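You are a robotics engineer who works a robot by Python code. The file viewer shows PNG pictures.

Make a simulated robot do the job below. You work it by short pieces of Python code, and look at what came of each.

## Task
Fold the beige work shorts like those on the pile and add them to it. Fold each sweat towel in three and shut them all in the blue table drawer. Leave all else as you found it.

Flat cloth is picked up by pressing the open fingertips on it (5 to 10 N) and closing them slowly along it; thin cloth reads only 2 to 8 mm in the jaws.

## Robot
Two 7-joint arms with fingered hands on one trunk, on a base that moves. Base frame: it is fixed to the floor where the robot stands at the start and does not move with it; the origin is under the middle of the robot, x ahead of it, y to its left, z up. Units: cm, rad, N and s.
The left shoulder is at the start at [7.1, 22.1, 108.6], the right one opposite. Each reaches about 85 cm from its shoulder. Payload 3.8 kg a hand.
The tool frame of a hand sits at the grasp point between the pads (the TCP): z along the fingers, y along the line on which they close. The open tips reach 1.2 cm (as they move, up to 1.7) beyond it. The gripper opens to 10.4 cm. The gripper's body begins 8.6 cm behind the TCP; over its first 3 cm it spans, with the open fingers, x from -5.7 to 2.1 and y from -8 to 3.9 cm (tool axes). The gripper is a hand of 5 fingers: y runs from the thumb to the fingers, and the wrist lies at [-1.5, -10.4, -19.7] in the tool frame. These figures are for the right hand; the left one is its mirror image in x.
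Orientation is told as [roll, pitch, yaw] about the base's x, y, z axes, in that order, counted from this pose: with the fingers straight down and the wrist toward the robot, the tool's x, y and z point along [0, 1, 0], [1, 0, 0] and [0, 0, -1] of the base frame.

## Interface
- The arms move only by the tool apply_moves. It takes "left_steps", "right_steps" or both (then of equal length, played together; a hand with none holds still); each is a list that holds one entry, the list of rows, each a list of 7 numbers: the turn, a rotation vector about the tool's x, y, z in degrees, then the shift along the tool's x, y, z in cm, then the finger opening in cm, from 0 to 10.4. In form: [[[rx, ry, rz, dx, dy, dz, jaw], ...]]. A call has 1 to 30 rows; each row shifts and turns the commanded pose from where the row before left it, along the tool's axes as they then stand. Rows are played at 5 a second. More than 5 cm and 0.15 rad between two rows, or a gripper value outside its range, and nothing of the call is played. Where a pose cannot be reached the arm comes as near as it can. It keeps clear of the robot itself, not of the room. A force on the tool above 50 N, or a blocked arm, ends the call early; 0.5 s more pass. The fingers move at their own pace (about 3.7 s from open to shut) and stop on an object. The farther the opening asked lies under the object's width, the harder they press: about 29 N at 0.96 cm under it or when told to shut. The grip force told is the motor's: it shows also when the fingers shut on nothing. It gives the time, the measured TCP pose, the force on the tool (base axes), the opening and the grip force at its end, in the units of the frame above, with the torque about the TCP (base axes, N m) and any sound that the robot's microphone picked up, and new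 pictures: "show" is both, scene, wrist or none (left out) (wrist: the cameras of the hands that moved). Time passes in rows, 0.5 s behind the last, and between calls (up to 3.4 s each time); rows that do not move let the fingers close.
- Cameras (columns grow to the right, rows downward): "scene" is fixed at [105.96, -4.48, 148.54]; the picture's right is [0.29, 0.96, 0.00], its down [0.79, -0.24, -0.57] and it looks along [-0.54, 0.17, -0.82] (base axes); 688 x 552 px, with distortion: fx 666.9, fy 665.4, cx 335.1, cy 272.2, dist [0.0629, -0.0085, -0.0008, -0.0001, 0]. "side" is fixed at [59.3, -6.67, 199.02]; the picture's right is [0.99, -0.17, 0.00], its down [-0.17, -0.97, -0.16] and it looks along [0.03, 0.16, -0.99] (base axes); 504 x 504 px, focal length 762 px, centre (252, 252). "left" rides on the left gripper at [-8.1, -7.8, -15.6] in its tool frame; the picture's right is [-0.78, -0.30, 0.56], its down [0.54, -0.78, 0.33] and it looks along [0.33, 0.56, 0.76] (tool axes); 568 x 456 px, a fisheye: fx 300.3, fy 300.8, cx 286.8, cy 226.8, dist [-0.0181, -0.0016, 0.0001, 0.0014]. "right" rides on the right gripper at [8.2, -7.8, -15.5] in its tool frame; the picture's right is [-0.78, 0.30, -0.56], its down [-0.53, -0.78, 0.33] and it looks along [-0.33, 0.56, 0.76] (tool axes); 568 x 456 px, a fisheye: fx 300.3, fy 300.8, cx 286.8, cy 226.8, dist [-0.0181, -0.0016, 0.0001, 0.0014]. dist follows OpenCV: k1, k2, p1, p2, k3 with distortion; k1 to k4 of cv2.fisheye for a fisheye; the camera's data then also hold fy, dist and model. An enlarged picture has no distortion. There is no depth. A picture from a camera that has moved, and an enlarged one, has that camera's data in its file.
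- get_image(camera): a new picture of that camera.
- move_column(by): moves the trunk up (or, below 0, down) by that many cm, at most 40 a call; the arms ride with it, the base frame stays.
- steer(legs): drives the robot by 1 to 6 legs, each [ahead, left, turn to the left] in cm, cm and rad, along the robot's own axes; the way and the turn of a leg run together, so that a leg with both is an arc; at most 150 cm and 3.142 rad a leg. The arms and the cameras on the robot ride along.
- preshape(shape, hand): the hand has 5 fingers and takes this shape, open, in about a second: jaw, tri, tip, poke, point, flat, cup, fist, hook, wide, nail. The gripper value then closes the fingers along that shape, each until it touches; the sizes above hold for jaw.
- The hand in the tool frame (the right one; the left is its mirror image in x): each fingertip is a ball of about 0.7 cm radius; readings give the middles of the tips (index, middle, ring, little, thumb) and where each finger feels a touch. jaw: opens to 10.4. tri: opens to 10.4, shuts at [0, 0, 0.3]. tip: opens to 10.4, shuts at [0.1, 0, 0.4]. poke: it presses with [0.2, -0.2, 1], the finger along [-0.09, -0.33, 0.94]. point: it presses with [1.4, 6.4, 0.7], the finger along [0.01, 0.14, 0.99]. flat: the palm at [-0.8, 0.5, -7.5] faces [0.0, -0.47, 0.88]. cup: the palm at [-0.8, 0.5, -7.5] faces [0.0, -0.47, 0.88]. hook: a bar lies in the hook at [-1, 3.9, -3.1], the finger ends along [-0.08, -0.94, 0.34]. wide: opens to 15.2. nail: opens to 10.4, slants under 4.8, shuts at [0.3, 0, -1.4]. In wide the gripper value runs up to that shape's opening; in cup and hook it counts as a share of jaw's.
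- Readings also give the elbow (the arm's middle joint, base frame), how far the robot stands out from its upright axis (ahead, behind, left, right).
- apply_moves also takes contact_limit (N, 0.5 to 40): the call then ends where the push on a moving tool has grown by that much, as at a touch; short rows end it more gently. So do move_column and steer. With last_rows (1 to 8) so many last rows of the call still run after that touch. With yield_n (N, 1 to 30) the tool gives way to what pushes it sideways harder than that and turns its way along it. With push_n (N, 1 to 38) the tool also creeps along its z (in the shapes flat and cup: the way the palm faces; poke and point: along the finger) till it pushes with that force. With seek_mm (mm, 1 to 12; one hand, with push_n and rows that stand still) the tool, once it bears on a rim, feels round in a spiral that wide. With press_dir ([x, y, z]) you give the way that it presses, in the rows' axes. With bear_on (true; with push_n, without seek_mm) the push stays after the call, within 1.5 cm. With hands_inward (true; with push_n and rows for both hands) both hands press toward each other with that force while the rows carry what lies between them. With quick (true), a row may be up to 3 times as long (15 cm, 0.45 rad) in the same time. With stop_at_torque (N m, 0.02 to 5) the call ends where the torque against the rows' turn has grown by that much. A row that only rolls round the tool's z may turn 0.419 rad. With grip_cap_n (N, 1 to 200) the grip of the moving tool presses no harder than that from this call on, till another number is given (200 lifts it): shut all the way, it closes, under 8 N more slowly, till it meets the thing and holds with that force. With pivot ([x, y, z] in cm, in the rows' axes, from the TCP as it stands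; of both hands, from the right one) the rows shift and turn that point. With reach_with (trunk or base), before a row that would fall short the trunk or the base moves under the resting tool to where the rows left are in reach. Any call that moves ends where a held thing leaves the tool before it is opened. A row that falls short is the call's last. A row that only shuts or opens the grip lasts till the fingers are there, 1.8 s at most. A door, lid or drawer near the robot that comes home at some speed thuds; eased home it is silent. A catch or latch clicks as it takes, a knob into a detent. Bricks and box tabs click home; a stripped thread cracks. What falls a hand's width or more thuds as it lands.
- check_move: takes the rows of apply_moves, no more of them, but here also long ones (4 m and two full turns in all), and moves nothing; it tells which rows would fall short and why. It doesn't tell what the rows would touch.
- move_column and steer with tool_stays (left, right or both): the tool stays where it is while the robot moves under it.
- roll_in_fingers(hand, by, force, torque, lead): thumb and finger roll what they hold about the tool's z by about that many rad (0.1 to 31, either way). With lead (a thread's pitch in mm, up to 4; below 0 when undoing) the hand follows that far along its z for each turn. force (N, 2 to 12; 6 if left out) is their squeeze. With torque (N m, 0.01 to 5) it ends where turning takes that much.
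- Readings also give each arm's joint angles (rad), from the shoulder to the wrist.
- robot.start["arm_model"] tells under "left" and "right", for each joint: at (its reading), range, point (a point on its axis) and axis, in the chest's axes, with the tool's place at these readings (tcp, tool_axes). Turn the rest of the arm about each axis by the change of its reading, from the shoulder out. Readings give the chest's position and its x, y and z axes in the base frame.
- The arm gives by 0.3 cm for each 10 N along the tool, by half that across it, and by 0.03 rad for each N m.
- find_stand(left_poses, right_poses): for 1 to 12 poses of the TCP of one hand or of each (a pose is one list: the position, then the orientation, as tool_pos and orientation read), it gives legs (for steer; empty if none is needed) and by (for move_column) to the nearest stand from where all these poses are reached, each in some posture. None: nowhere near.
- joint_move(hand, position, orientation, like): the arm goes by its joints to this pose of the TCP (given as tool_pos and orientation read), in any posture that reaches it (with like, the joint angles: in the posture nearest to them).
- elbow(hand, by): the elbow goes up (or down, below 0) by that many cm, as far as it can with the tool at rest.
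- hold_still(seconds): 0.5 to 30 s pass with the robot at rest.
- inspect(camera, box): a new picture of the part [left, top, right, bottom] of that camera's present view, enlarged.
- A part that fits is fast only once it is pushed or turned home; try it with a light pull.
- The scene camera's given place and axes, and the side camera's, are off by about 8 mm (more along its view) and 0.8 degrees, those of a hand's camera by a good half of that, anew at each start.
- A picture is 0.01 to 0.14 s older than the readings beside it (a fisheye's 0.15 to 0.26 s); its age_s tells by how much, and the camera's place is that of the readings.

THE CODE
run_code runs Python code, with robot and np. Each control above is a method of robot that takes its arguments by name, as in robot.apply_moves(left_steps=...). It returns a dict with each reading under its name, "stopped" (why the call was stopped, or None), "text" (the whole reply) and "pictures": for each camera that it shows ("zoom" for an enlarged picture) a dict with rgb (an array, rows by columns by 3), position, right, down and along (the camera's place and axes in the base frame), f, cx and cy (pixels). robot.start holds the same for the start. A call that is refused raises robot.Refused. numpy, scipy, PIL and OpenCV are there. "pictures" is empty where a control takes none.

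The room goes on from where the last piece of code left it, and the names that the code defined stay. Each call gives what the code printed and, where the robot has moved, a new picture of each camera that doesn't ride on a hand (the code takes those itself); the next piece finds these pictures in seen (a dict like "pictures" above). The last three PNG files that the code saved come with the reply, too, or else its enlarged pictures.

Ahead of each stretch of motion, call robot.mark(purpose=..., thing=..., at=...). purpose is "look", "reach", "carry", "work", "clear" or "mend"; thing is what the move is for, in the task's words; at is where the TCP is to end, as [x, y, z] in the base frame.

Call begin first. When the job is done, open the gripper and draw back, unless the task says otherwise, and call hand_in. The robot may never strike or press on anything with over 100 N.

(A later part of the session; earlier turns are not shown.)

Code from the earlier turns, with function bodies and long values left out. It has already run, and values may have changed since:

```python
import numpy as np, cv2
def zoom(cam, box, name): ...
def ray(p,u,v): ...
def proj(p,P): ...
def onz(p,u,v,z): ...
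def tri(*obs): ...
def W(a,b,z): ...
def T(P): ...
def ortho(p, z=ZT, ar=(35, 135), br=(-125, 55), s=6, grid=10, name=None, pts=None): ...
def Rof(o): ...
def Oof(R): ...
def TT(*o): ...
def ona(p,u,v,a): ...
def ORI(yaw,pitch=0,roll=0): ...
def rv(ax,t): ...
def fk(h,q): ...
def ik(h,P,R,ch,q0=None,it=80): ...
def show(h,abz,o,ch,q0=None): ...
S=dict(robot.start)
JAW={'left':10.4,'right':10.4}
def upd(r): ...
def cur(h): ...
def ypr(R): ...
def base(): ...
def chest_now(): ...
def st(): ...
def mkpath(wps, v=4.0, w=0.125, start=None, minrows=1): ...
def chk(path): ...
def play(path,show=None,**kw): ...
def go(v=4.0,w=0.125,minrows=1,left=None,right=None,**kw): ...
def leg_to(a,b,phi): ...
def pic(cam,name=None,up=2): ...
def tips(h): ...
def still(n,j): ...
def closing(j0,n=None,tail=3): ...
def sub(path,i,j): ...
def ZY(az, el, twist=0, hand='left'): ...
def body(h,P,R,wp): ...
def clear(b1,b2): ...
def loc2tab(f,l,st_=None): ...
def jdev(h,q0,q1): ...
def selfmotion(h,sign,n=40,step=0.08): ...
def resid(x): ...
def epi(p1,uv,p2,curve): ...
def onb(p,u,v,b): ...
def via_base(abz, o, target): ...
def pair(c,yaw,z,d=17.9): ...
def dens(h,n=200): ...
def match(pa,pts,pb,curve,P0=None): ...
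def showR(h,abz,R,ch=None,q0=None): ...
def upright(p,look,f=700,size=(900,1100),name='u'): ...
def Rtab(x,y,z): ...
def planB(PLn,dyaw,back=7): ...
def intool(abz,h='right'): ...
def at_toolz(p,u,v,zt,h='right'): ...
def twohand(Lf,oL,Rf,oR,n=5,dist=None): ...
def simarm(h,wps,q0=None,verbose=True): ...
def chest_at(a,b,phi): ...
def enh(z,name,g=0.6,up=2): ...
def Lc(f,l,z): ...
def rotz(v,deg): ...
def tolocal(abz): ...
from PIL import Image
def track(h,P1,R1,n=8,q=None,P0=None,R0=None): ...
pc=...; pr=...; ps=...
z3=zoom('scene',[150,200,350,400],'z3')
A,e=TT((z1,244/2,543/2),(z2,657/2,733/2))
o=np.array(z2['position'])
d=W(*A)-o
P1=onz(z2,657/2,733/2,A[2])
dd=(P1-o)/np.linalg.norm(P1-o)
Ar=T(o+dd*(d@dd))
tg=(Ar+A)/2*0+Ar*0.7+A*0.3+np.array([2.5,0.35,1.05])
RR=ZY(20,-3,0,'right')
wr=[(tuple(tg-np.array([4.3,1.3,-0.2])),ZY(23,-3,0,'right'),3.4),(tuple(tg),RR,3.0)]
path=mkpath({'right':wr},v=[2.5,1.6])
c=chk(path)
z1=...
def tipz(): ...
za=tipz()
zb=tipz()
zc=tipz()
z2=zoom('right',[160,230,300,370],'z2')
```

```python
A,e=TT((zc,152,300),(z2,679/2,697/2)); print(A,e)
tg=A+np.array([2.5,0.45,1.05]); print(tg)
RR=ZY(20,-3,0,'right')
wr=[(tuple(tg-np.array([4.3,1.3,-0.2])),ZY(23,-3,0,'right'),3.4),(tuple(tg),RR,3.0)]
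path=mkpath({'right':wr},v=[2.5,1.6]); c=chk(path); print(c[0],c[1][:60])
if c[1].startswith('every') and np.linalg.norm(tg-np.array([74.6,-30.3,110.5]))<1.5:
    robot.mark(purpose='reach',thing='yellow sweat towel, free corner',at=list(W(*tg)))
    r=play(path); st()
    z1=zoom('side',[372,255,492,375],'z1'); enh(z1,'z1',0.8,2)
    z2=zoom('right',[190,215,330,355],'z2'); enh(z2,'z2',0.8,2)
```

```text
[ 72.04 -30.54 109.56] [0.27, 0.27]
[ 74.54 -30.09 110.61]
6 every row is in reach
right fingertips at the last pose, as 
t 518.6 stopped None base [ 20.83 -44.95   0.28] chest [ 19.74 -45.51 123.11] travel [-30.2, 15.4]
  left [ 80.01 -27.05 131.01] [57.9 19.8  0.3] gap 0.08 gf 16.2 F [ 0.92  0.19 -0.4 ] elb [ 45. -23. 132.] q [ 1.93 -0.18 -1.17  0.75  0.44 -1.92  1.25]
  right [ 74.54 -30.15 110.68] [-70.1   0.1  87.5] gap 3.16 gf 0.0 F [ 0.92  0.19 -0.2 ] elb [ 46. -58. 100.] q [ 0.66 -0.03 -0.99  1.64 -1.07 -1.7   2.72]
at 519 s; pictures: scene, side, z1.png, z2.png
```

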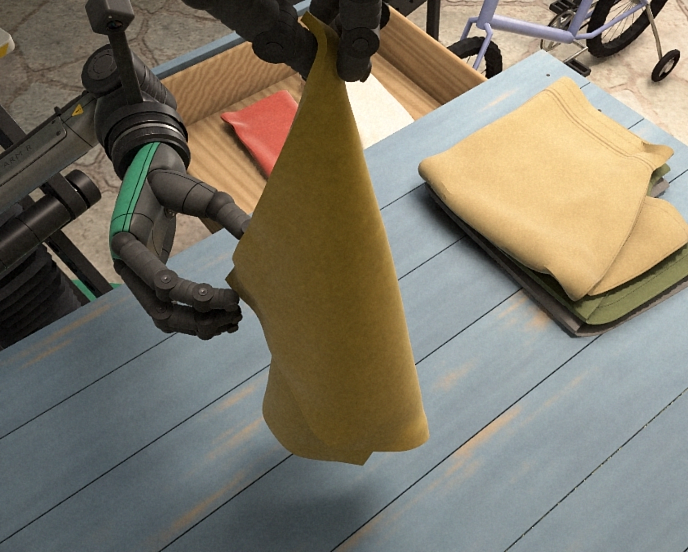

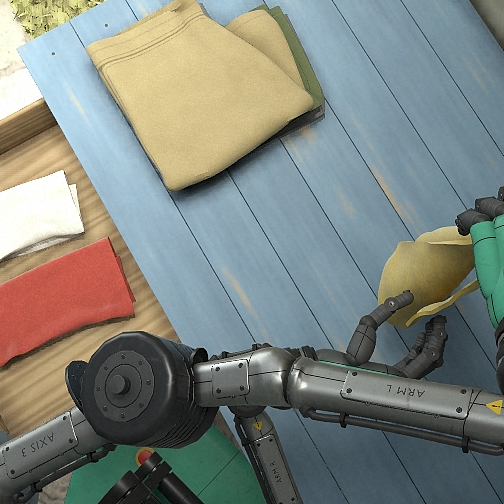

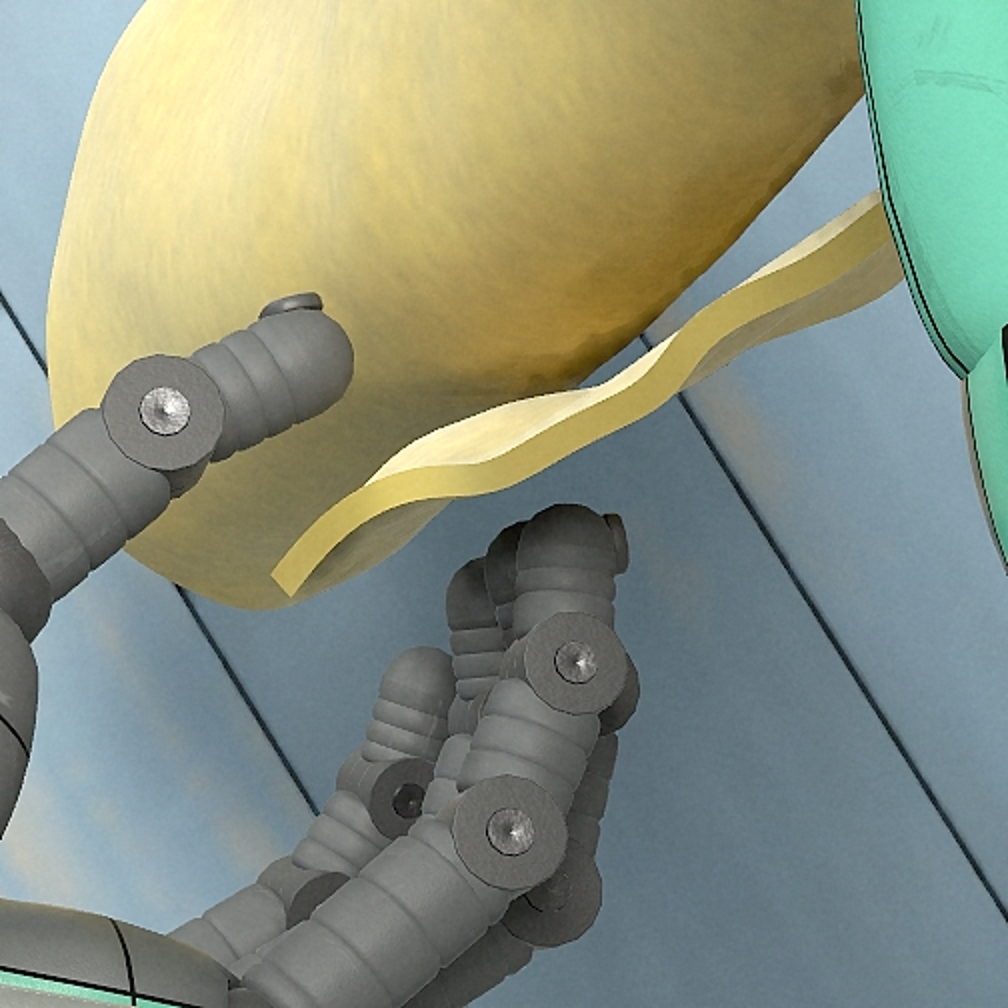

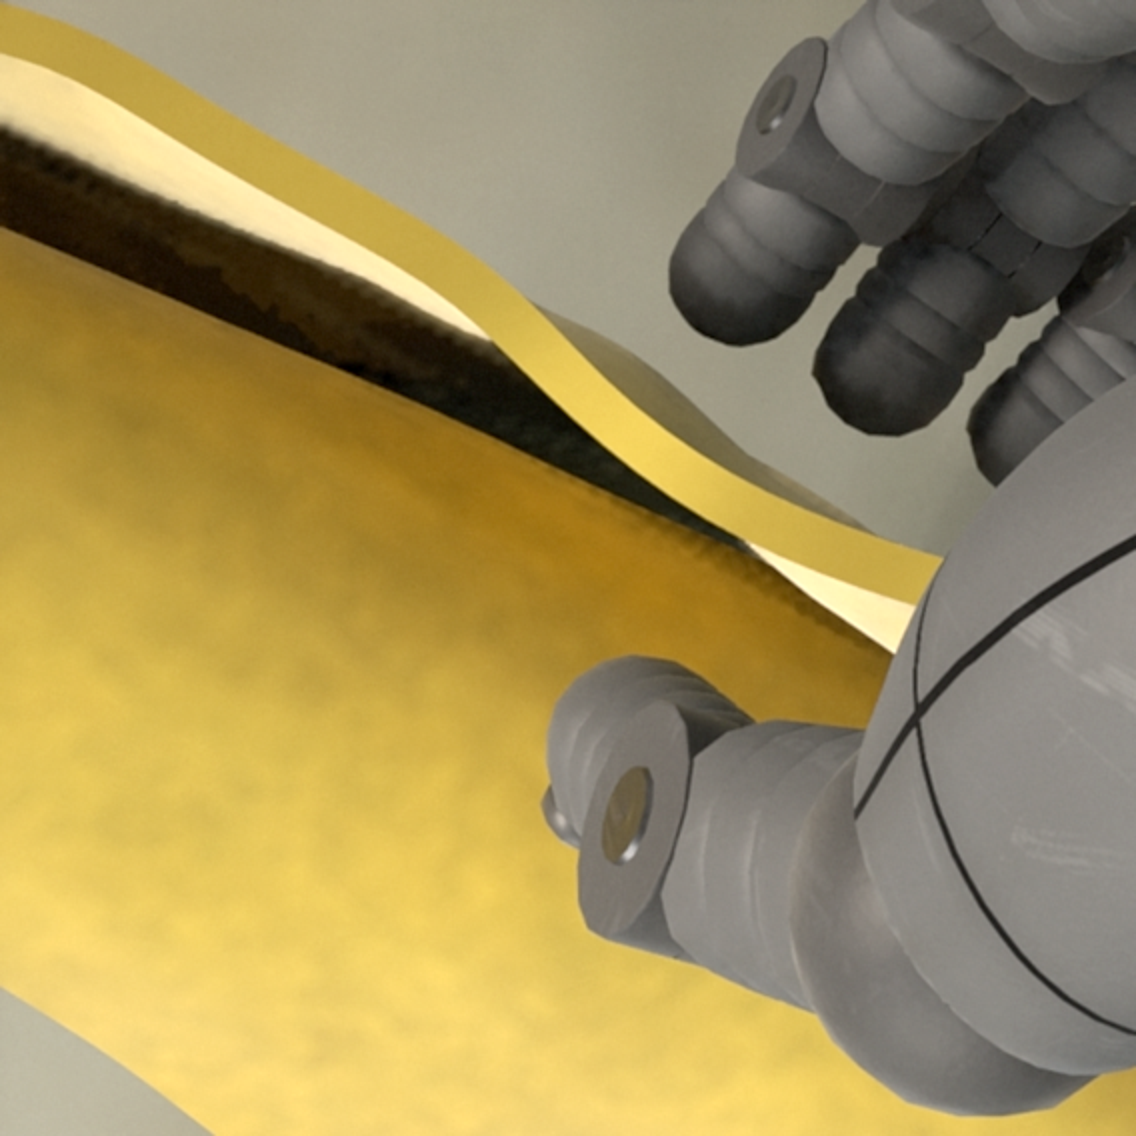

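```python
rows=closing(3.0,n=7,tail=3)
for k in range(2): rows[k][5]=0.1
r=upd(robot.apply_moves(right_steps=[rows],grip_cap_n=16)); JAW['right']=0; st()
z1=zoom('side',[372,255,492,375],'z1'); enh(z1,'z1',0.8,2)
z2=zoom('right',[190,215,330,355],'z2'); enh(z2,'z2',0.8,2)
print(np.linalg.norm(cur('left')[0]-cur('right')[0]))
```

```text
t 523.2 stopped None base [ 20.83 -44.95   0.28] chest [ 19.72 -45.52 123.13] travel [-30.2, 15.4]
  left [ 80.01 -27.05 131.01] [57.9 19.8  0.3] gap 0.08 gf 15.4 F [ 0.64  0.3  -0.7 ] elb [ 45. -23. 132.] q [ 1.93 -0.18 -1.17  0.75  0.44 -1.92  1.25]
  right [ 74.74 -30.03 110.59] [-70.1   0.1  87.4] gap 0.57 gf 16.1 F [ 0.63 -0.02 -0.5 ] elb [ 46. -58. 100.] q [ 0.69 -0.02 -1.01  1.63 -1.04 -1.72  2.73]
21.298096159046693
at 524 s; pictures: scene, side, z1.png, z2.png
```

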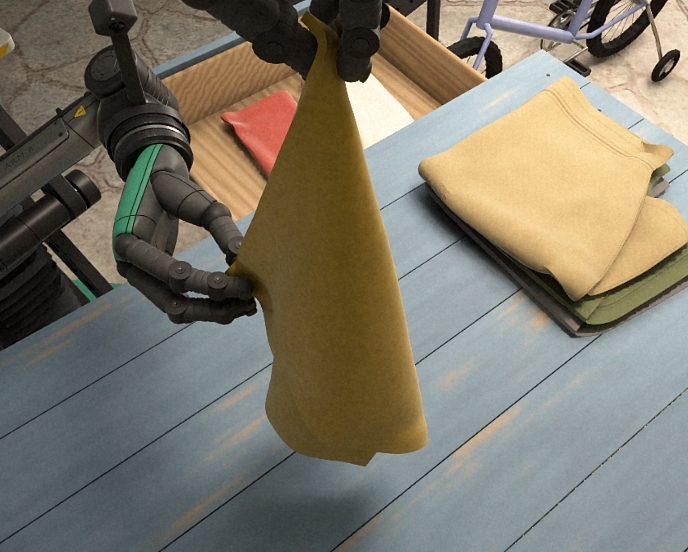

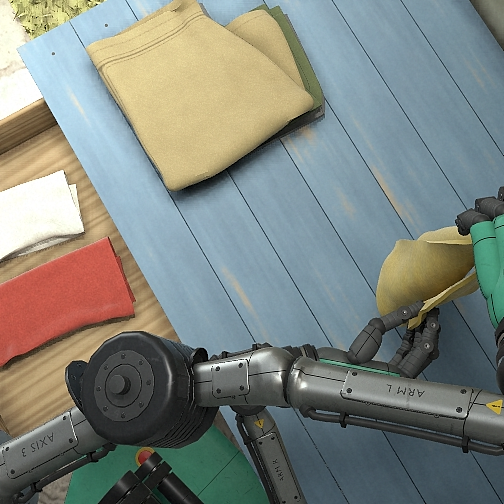

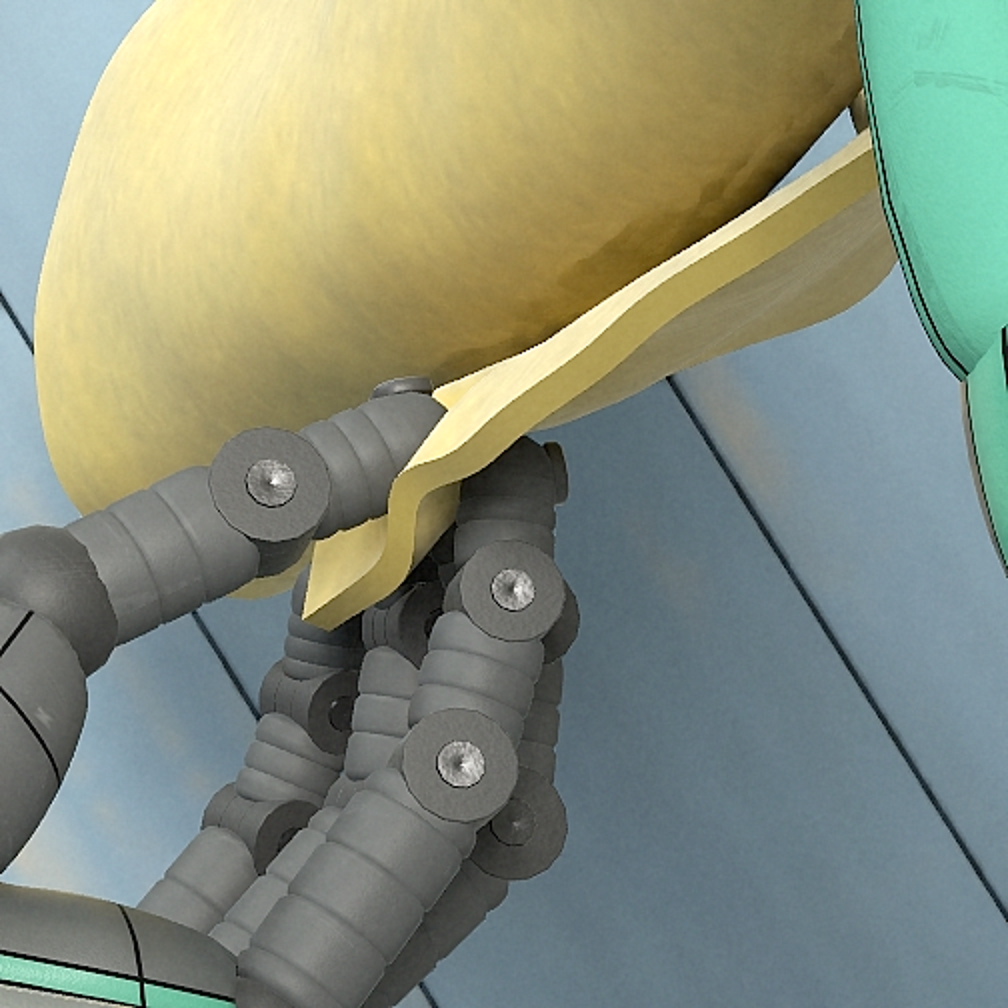

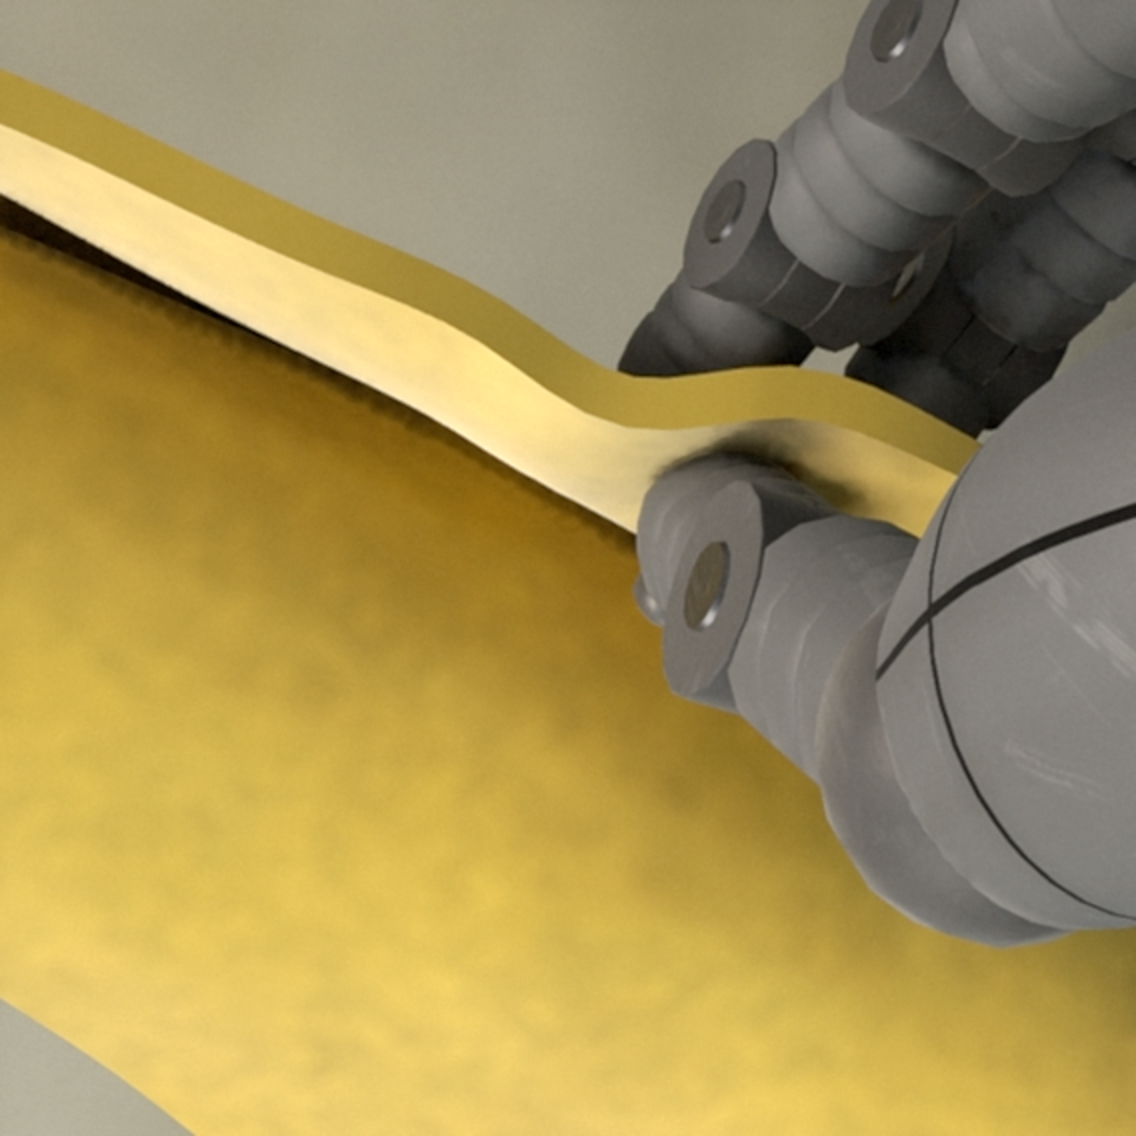

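```python
hd=np.degrees(base()[2]); print(hd)
w=twohand(Lc(74,10.2,123),(hd-10,50,-5),Lc(74,-10.2,123),(hd+10,50,5),n=6)
path=mkpath(w,v=3.0,w=0.10)
print(chk(path)[0],chk(path)[1][:60])
ql=np.array(S['left_joint angles']);qr=np.array(S['right_joint angles']); ch=chest_now()
for (a1,R1,_),(a2,R2,_) in zip(w['left'],w['right']):
    ql,e1,w1=ik('left',W(*a1),R1,ch,ql); qr,e2,w2=ik('right',W(*a2),R2,ch,qr)
    print(np.round(a1,1),np.round(a2,1),'d %.1f'%np.linalg.norm(np.array(a1)-a2),'e %.1f %.1f'%(e1,e2),'clr %.1f'%clear(body('left',W(*a1),R1,w1),body('right',W(*a2),R2,w2)),ql.round(2),qr.round(2),T(w2[3]).round(0))
```

```text
15.870930925123805
17 every row is in reach
left fingertips at the last pose, as n
[ 81.8 -24.5 130.8] [ 77.9 -31.3 111.5] d 20.8 e 0.0 0.0 clr 11.2 [ 1.85  0.01 -1.18  1.02  0.43 -1.81  1.23] [ 0.73  0.14 -1.01  1.71 -0.95 -1.56  2.52] [ 49. -62. 101.]
[ 83.2 -21.7 130.1] [ 81.3 -32.8 113. ] d 20.5 e 0.0 0.0 clr 11.9 [ 1.77  0.19 -1.18  1.24  0.41 -1.65  1.2 ] [ 0.79  0.31 -0.99  1.78 -0.81 -1.38  2.31] [ 51. -67. 103.]
[ 84.5 -19.  128.5] [ 84.9 -34.3 115.3] d 20.2 e 0.0 0.0 clr 11.7 [ 1.68  0.36 -1.17  1.4   0.39 -1.44  1.17] [ 0.89  0.46 -0.97  1.8  -0.62 -1.18  2.08] [ 53. -70. 106.]
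[ 85.8 -16.9 126.5] [ 88.4 -35.1 118.1] d 20.2 e 0.0 0.0 clr 8.0 [ 1.59  0.5  -1.17  1.49  0.37 -1.19  1.14] [ 1.04  0.57 -0.97  1.75 -0.37 -0.97  1.82] [ 55. -73. 110.]
[ 87.4 -15.6 124.5] [ 91.8 -35.1 120.8] d 20.2 e 0.0 0.0 clr 5.9 [ 1.52  0.59 -1.18  1.5   0.34 -0.9   1.11] [ 1.24  0.62 -1.05  1.62 -0.07 -0.77  1.5 ] [ 57. -74. 115.]
[ 89.2 -14.9 123. ] [ 94.8 -34.5 123. ] d 20.4 e 0.0 0.0 clr 8.6 [ 1.46  0.63 -1.19  1.42  0.33 -0.59  1.06] [ 1.49  0.61 -1.23  1.41  0.32 -0.59  1.1 ] [ 58. -73. 120.]
at 524 s; pictures: scene, side
```

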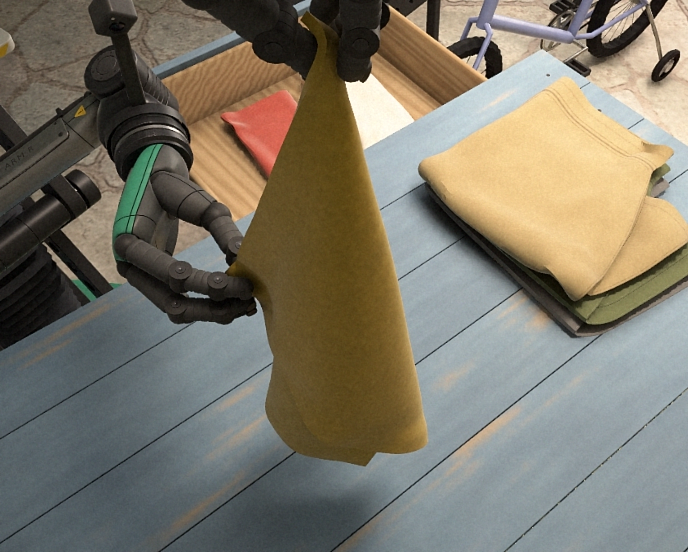

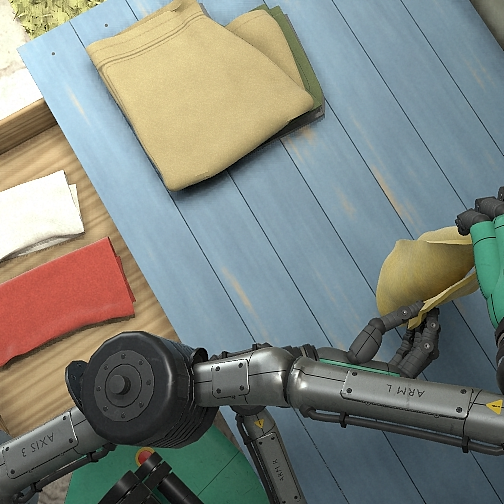

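```python
robot.mark(purpose='work',thing='yellow sweat towel, spread by two corners',at=list(W(*Lc(74,-10.2,123))))
r=play(path); st()
pl=pic('left'); pr=pic('right')
ul=upright(pl,Lc(76,0,105),f=500,size=(900,1000),name='ul')
ur=upright(pr,Lc(76,0,105),f=500,size=(900,1000),name='ur')
```

```text
t 527.7 stopped None base [ 20.82 -44.94   0.28] chest [ 19.73 -45.54 123.12] travel [-30.2, 15.4]
  left [ 89.25 -14.99 122.97] [ 6.2 50.  -5.6] gap 0.08 gf 16.3 F [ 0.74 -0.59 -0.9 ] elb [ 38.  -2. 120.] q [ 1.48  0.63 -1.21  1.42  0.33 -0.58  1.09]
  right [ 94.83 -34.56 122.95] [25.7 49.7  4.9] gap 0.49 gf 15.4 F [ 0.7   0.17 -0.7 ] elb [ 58. -73. 120.] q [ 1.49  0.61 -1.22  1.41  0.32 -0.59  1.09]
at 528 s; pictures: scene, side, ul.png, ur.png
```

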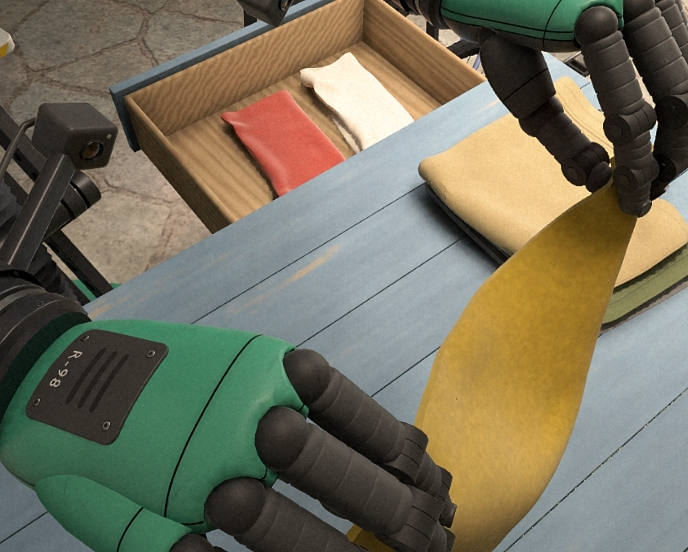

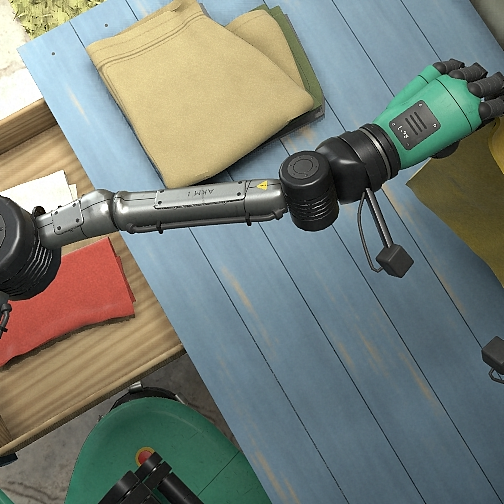

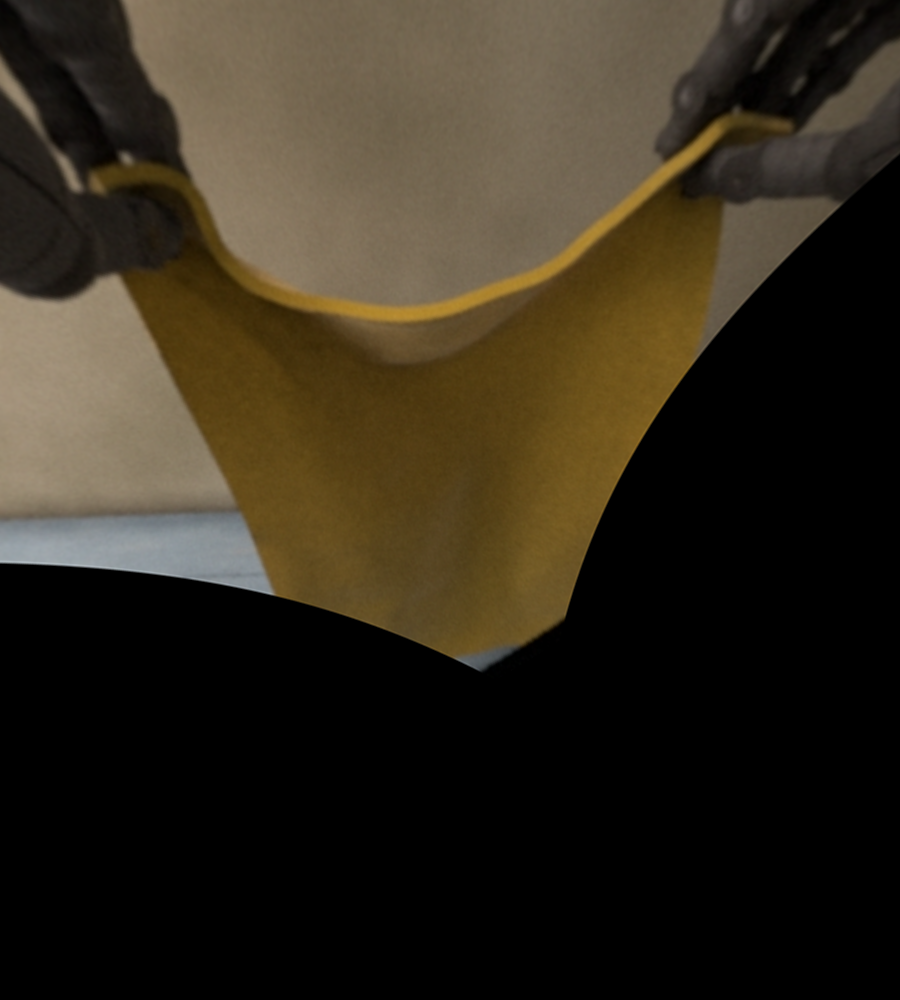

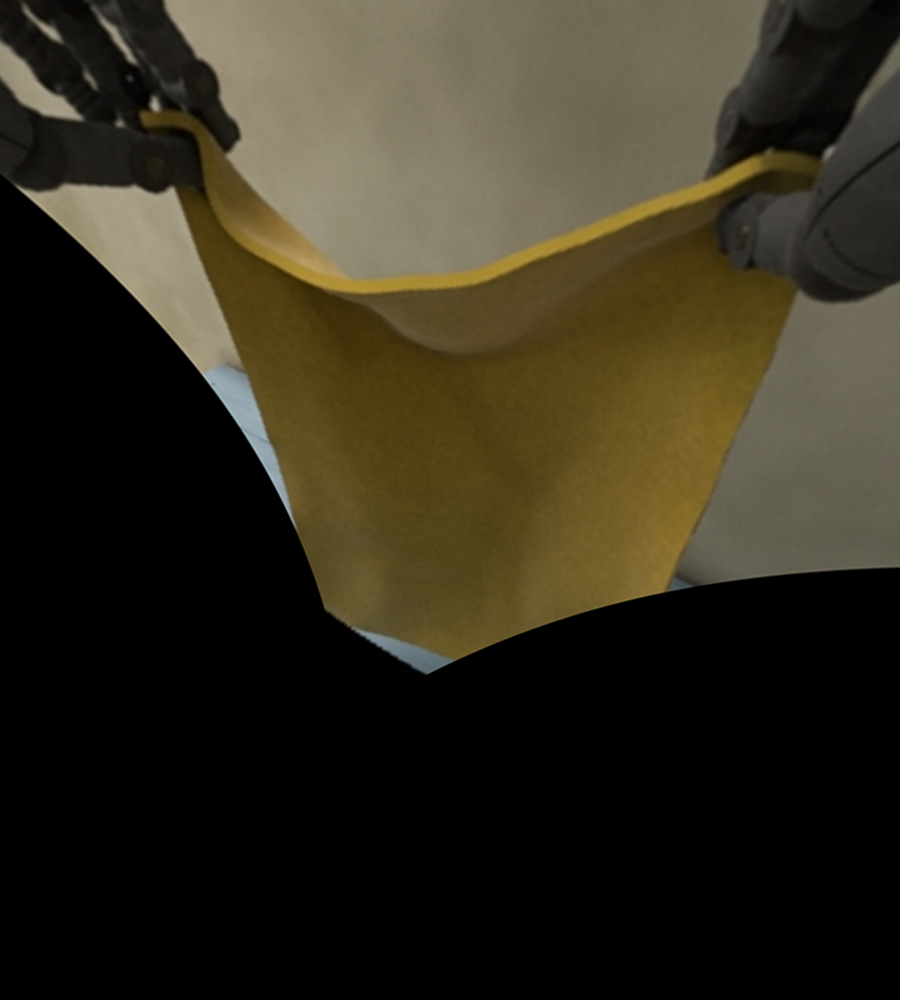

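```python
ps=pic('side'); pc=pic('scene')
for z_ in(85,87,89): print(z_,np.round(tolocal(T(onz(ps,405,181,z_))),1))
LD=[(77,118.3,10.8,50),(75.3,114.5,10.9,50),(61,100,10.9,48),(49,88.4,11.0,46),(42.8,84.2,11.0,45)]
wl=[(Lc(f,l,z),(hd-10,p,-5),0) for f,z,l,p in LD]; wr=[(Lc(f,-l,z),(hd+10,p,5),0) for f,z,l,p in LD]
simarm('left',wl); simarm('right',wr)
z1=zoom('side',[380,110,504,300],'z1'); enh(z1,'z1',0.7,2)
```

```text
85 [74.1 12.5 85. ]
87 [73.4 12.4 87. ]
89 [72.8 12.4 89. ]
left [ 91.9 -13.5 118.3] err 0.02 [ 1.41  0.56 -1.2   1.26  0.22 -0.46  1.12] elbow [ 38.7  -3.5 118.1] wrist [ 70.  -12.5 122.8]
left [ 90.3 -13.9 114.5] err 0.01 [ 1.29  0.6  -1.15  1.36  0.08 -0.47  1.2 ] elbow [ 37.3  -2.8 115.3] wrist [ 68.4 -12.9 119.1]
left [ 76.5 -17.8 100. ] err 0.01 [ 0.74  0.82 -1.02  1.87 -0.44 -0.64  1.51] elbow [ 26.4  -0.2 106.9] wrist [ 54.8 -16.8 105.3]
left [ 64.9 -21.   88.4] err 0.00 [ 0.31  0.89 -1.01  2.   -0.96 -0.73  1.82] elbow [ 18.1  -1.  103.6] wrist [ 43.4 -19.9  94.5]
left [ 59.  -22.7  84.2] err 0.02 [ 0.16  0.92 -1.06  2.02 -1.17 -0.8   1.94] elbow [ 14.8  -1.5 103.3] wrist [ 37.6 -21.6  90.6]
right [ 97.8 -34.3 118.3] err 0.02 [ 1.42  0.54 -1.22  1.25  0.21 -0.46  1.14] elbow [ 58.  -70.9 118.2] wrist [ 79.7 -46.6 122.8]
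right [ 96.2 -34.8 114.5] err 0.01 [ 1.3   0.58 -1.17  1.35  0.07 -0.48  1.21] elbow [ 57.2 -72.3 115.4] wrist [ 78.1 -47.2 119.1]
right [ 82.5 -38.7 100. ] err 0.01 [ 0.76  0.81 -1.05  1.86 -0.44 -0.65  1.52] elbow [ 49.5 -80.2 107. ] wrist [ 64.5 -51.  105.3]
right [ 71.  -42.1  88.4] err 0.00 [ 0.35  0.88 -1.05  1.99 -0.95 -0.74  1.81] elbow [ 42.1 -83.9 103.6] wrist [ 53.2 -54.3  94.5]
right [ 65.  -43.8  84.2] err 0.02 [ 0.2   0.91 -1.1   2.02 -1.15 -0.82  1.93] elbow [ 39.2 -85.3 103.2] wrist [ 47.3 -56.   90.6]
at 531 s; pictures: z1.png
```

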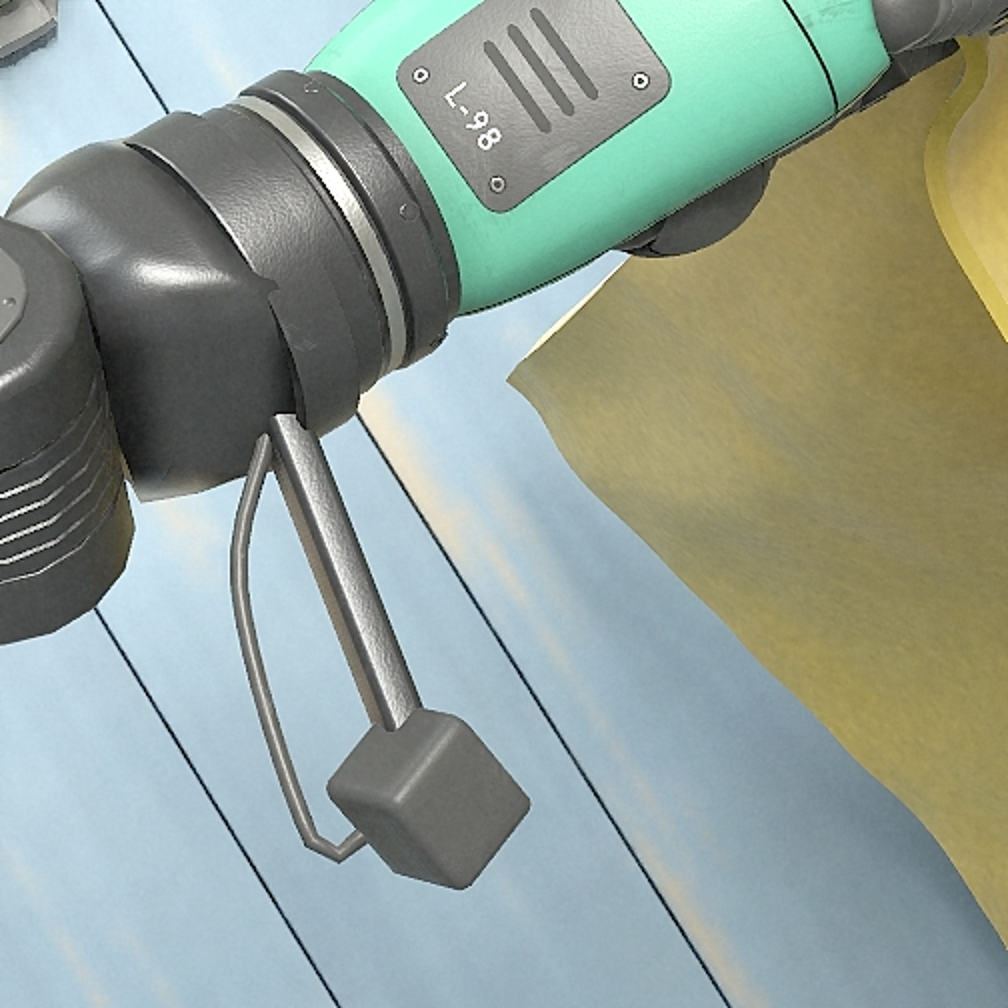

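```python
robot.mark(purpose='work',thing='yellow sweat towel, lay it flat',at=list(W(*Lc(42.8,-11,84.2))))
r=upd(robot.elbow(hand='right',by=-7)); st()
LD=[(76.3,118.3,10.8,50),(74.8,114.5,10.9,50),(60.8,100,10.9,48),(49,88.4,11.0,46),(42.8,84.2,11.0,45)]
wl=[(Lc(f,l,z),(hd-10,p,-5),0) for f,z,l,p in LD]; wr=[(Lc(f,-l,z),(hd+10,p,5),0) for f,z,l,p in LD]
simarm('right',wr)
path=mkpath({'left':wl,'right':wr},v=[1.8,2.0,2.8,2.6,1.8]); c=chk(path); print(c[0],c[1][:40])
```

```text
t 531.8 stopped None base [ 20.82 -44.94   0.28] chest [ 19.75 -45.52 123.11] travel [-30.2, 15.4]
  left [ 89.26 -14.98 122.96] [ 6.3 50.  -5.6] gap 0.08 gf 16.3 F [ 0.32 -0.86 -0.6 ] elb [ 38.  -2. 120.] q [ 1.48  0.63 -1.21  1.42  0.33 -0.58  1.09]
  right [ 94.87 -34.52 122.88] [25.8 50.   4.8] gap 0.49 gf 16.2 F [ 0.74  0.26 -0.4 ] elb [ 57. -70. 114.] q [ 1.22  0.46 -0.78  1.41  0.32 -0.67  0.7 ]
right [ 97.2 -34.5 118.3] err 0.01 [ 1.17  0.43 -0.8   1.3   0.27 -0.54  0.7 ] elbow [ 56.8 -68.7 112.5] wrist [ 79.1 -46.8 122.8]
right [ 95.7 -35.  114.5] err 0.01 [ 1.05  0.45 -0.77  1.38  0.17 -0.52  0.76] elbow [ 55.5 -69.8 109.8] wrist [ 77.7 -47.3 119. ]
right [ 82.3 -38.8 100. ] err 0.01 [ 0.42  0.58 -0.61  1.87 -0.28 -0.54  1.  ] elbow [ 44.3 -76.6 100. ] wrist [ 64.4 -51.1 105.3]
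right [ 71.  -42.1  88.4] err 0.01 [-0.13  0.46 -0.44  2.   -0.78 -0.34  1.18] elbow [ 30.4 -77.9  96.2] wrist [ 53.2 -54.3  94.5]
right [ 65.  -43.8  84.2] err 0.01 [-0.41  0.28 -0.29  2.02 -1.09 -0.14  1.27] elbow [ 21.4 -75.4  96.4] wrist [ 47.4 -56.   90.6]
23 every row is in reach
left fingertips at
at 532 s; pictures: scene, side
```

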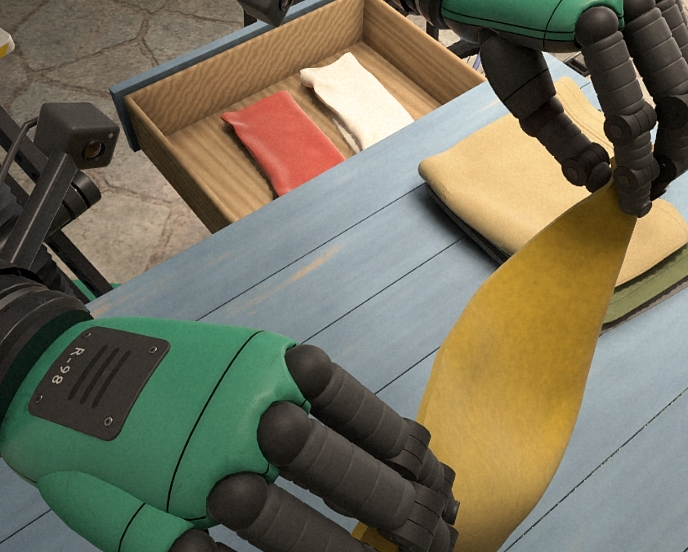

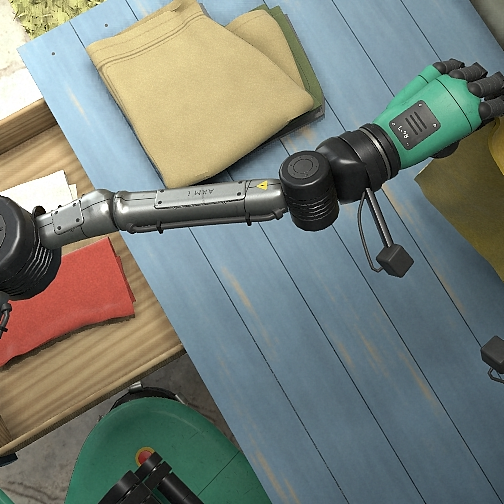

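```python
r=play(path); st()
ps=pic('side','side0'); pc=pic('scene','scene0')
```

```text
t 537.7 stopped None base [ 20.82 -44.94   0.28] chest [ 19.71 -45.52 123.06] travel [-30.2, 15.4]
  left [ 58.98 -22.32  84.18] [ 5.2 45.  -4.6] gap 0.08 gf 15.7 F [ 0.55 -0.52 -0.5 ] elb [ 15.  -1. 104.] q [ 0.18  0.94 -1.08  2.02 -1.17 -0.81  1.96]
  right [ 64.8  -43.92  84.43] [26.  44.8  5.3] gap 0.49 gf 16.0 F [ 0.6  -0.11 -0.2 ] elb [ 21. -75.  96.] q [-0.43  0.25 -0.27  2.04 -0.88 -0.11  1.04]
at 538 s; pictures: scene, side, side0.png, scene0.png
```

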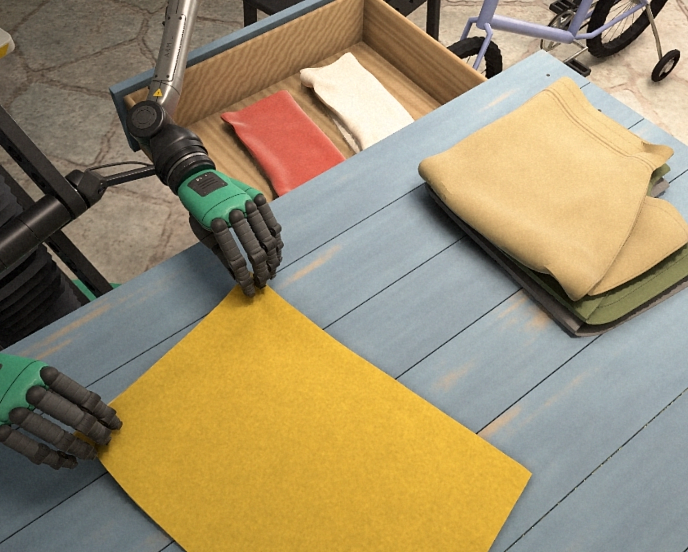

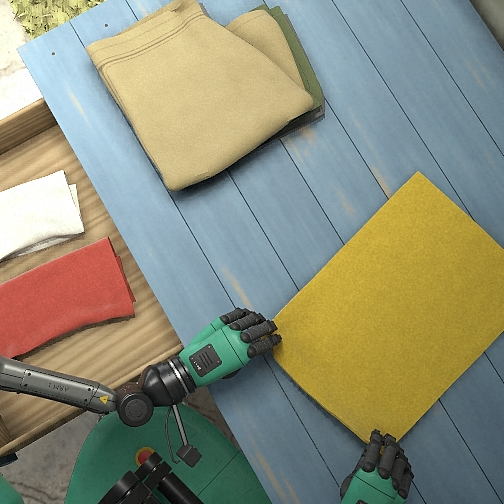

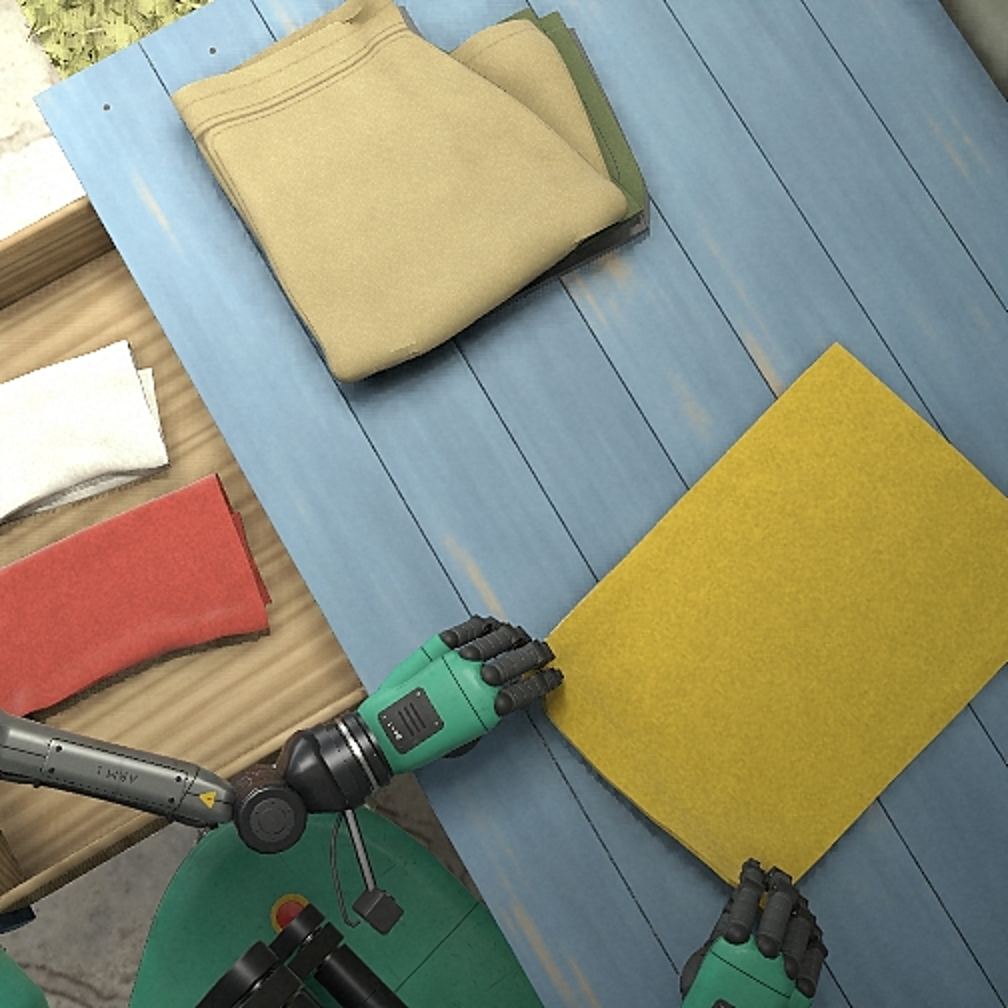

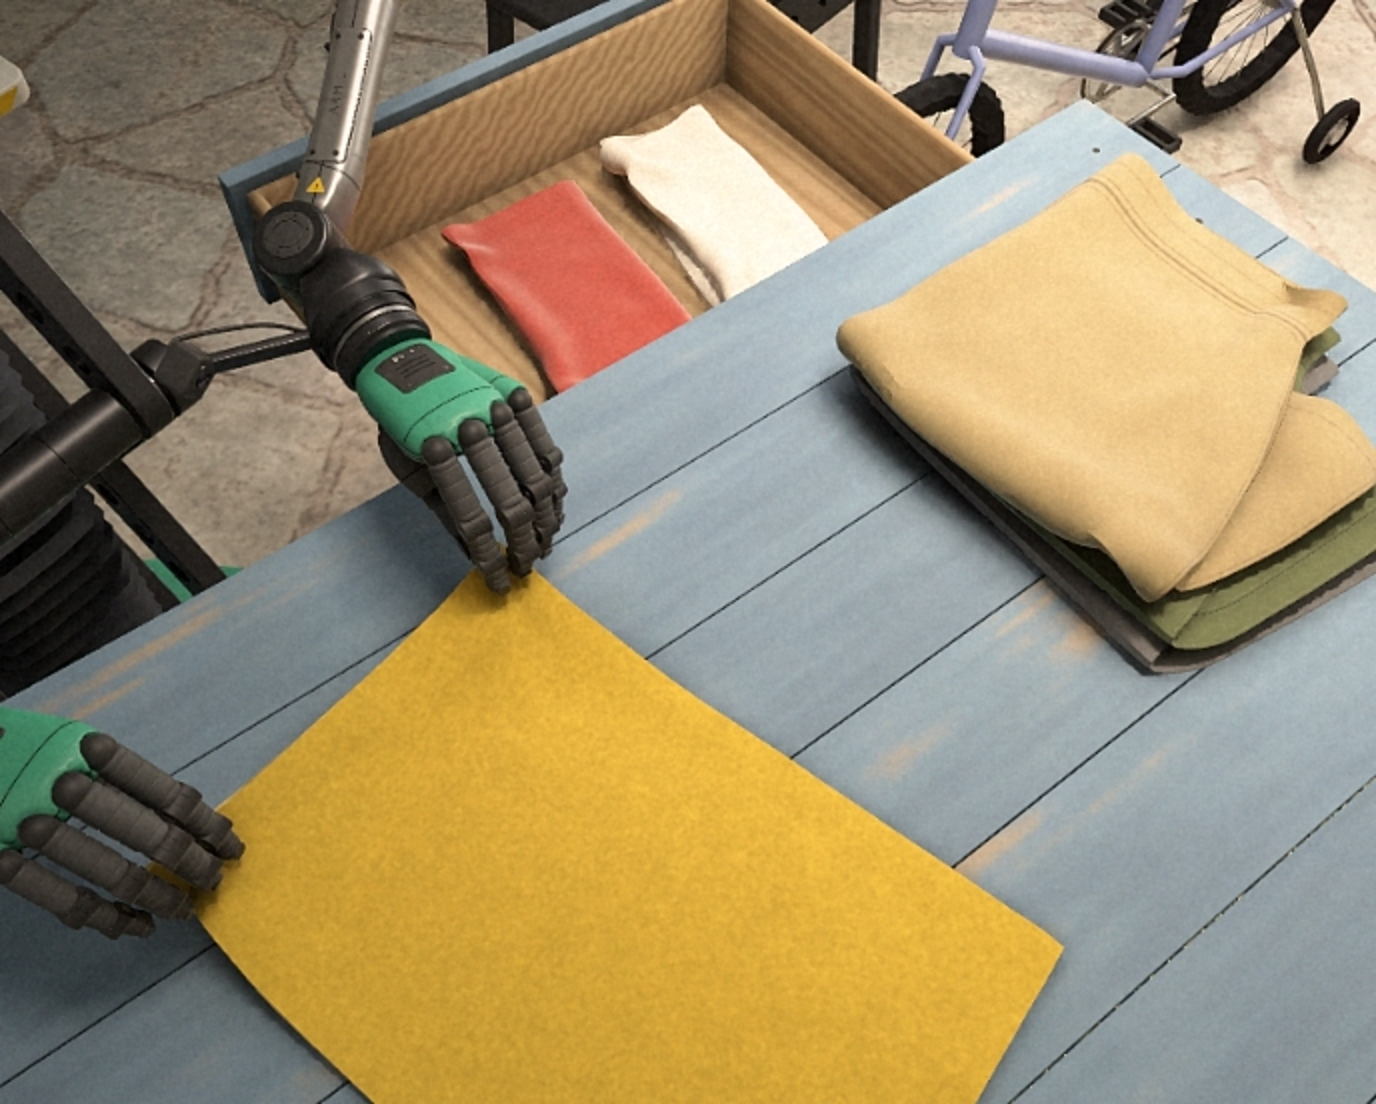

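```python
def L2(u,v,z=80.5,p=None): return np.round(tolocal(T(onz(p or ps,u/2,v/2,z)))[:2],2)
print('FL',L2(837,343),'far edge',L2(1007,503),'left',L2(598,580),L2(688,486),'right',L2(1007,663),L2(878,798))
print('scene FL',L2(1064,947,p=pc),L2(975,1103,p=pc),L2(345,1080,p=pc),L2(790,757,p=pc))
for t in tips('left')[:1]+tips('right')[:1]: print(np.round(tolocal(t),1),proj(ps,W(*t))*2)
RD=[(42.3,84.0,11.0,45,2.8),(38,84,11.0,45,2.8),(38,87.5,10.8,32,3.2),(47,91,10,14,4.0),(60,88.5,9.2,2,4.6)]
wl=[(Lc(f,l,z),(hd-10,p,-4.5),j) for f,z,l,p,j in RD]; wr=[(Lc(f,-l,z),(hd+9,p,4),j) for f,z,l,p,j in RD]
simarm('left',wl); simarm('right',wr)
```

```text
FL [78.27 12.18] far edge [77.97 -6.18] left [51.06 12.73] [61.42 12.79] right [ 68.49 -14.46] [ 53.86 -14.17]
scene FL [78.17 12.26] [78.19  3.  ] [ 53.44 -14.15] [61.21 12.69]
[43.7 10.4 84.4] [556.19594029 665.38929737]
[ 43.4 -10.3  84.9] [757.51867115 865.56977532]
left [ 58.5 -22.8  84. ] err 0.01 [ 0.17  0.93 -1.09  2.03 -1.17 -0.83  1.94] elbow [ 15.   -1.3 103.4] wrist [ 37.1 -21.9  90.4]
left [ 54.4 -24.   84. ] err 0.01 [ 0.09  0.98 -1.12  2.11 -1.25 -0.91  1.97] elbow [ 13.   -0.9 104.3] wrist [ 33.  -23.1  90.4]
left [ 54.4 -24.2  87.5] err 0.00 [ 0.15  1.05 -1.03  2.34 -0.68 -0.92  1.57] elbow [ 13.8   0.9 106.4] wrist [ 35.  -23.1  98.5]
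left [ 63.3 -22.5  91. ] err 0.00 [ 0.61  0.89 -0.97  2.17  0.24 -1.06  1.06] elbow [ 23.2   0.5 106.4] wrist [ 48.2 -21.  107.4]
left [ 76.  -19.7  88.5] err 0.00 [ 0.94  0.55 -1.02  1.48  0.63 -1.04  0.69] elbow [ 34.3  -4.9 107.1] wrist [ 64.6 -17.8 107.7]
right [ 64.5 -44.   84. ] err 0.02 [-0.46  0.16 -0.24  2.03 -0.94 -0.09  1.02] elbow [ 19.1 -72.8  96.3] wrist [ 46.5 -55.5  90.5]
right [ 60.4 -45.1  84. ] err 0.01 [-0.63  0.05 -0.19  2.11 -1.02  0.03  0.98] elbow [ 13.9 -71.1  98.6] wrist [ 42.3 -56.7  90.5]
right [ 60.3 -44.9  87.5] err 0.01 [-0.32  0.7  -0.54  2.33 -0.62 -0.71  1.11] elbow [ 28.1 -84.4 100.2] wrist [ 44.1 -55.6  98.6]
right [ 68.8 -41.7  91. ] err 0.00 [ 0.3   0.63 -0.63  2.16  0.15 -1.16  0.75] elbow [ 41.6 -78.8  99.5] wrist [ 56.5 -50.6 107.5]
right [ 81.  -37.4  88.5] err 0.00 [ 0.74  0.36 -0.7   1.47  0.43 -1.17  0.5 ] elbow [ 50.3 -68.7 102.4] wrist [ 72.2 -44.7 107.7]
at 538 s; pictures: none, as the robot has not moved
```

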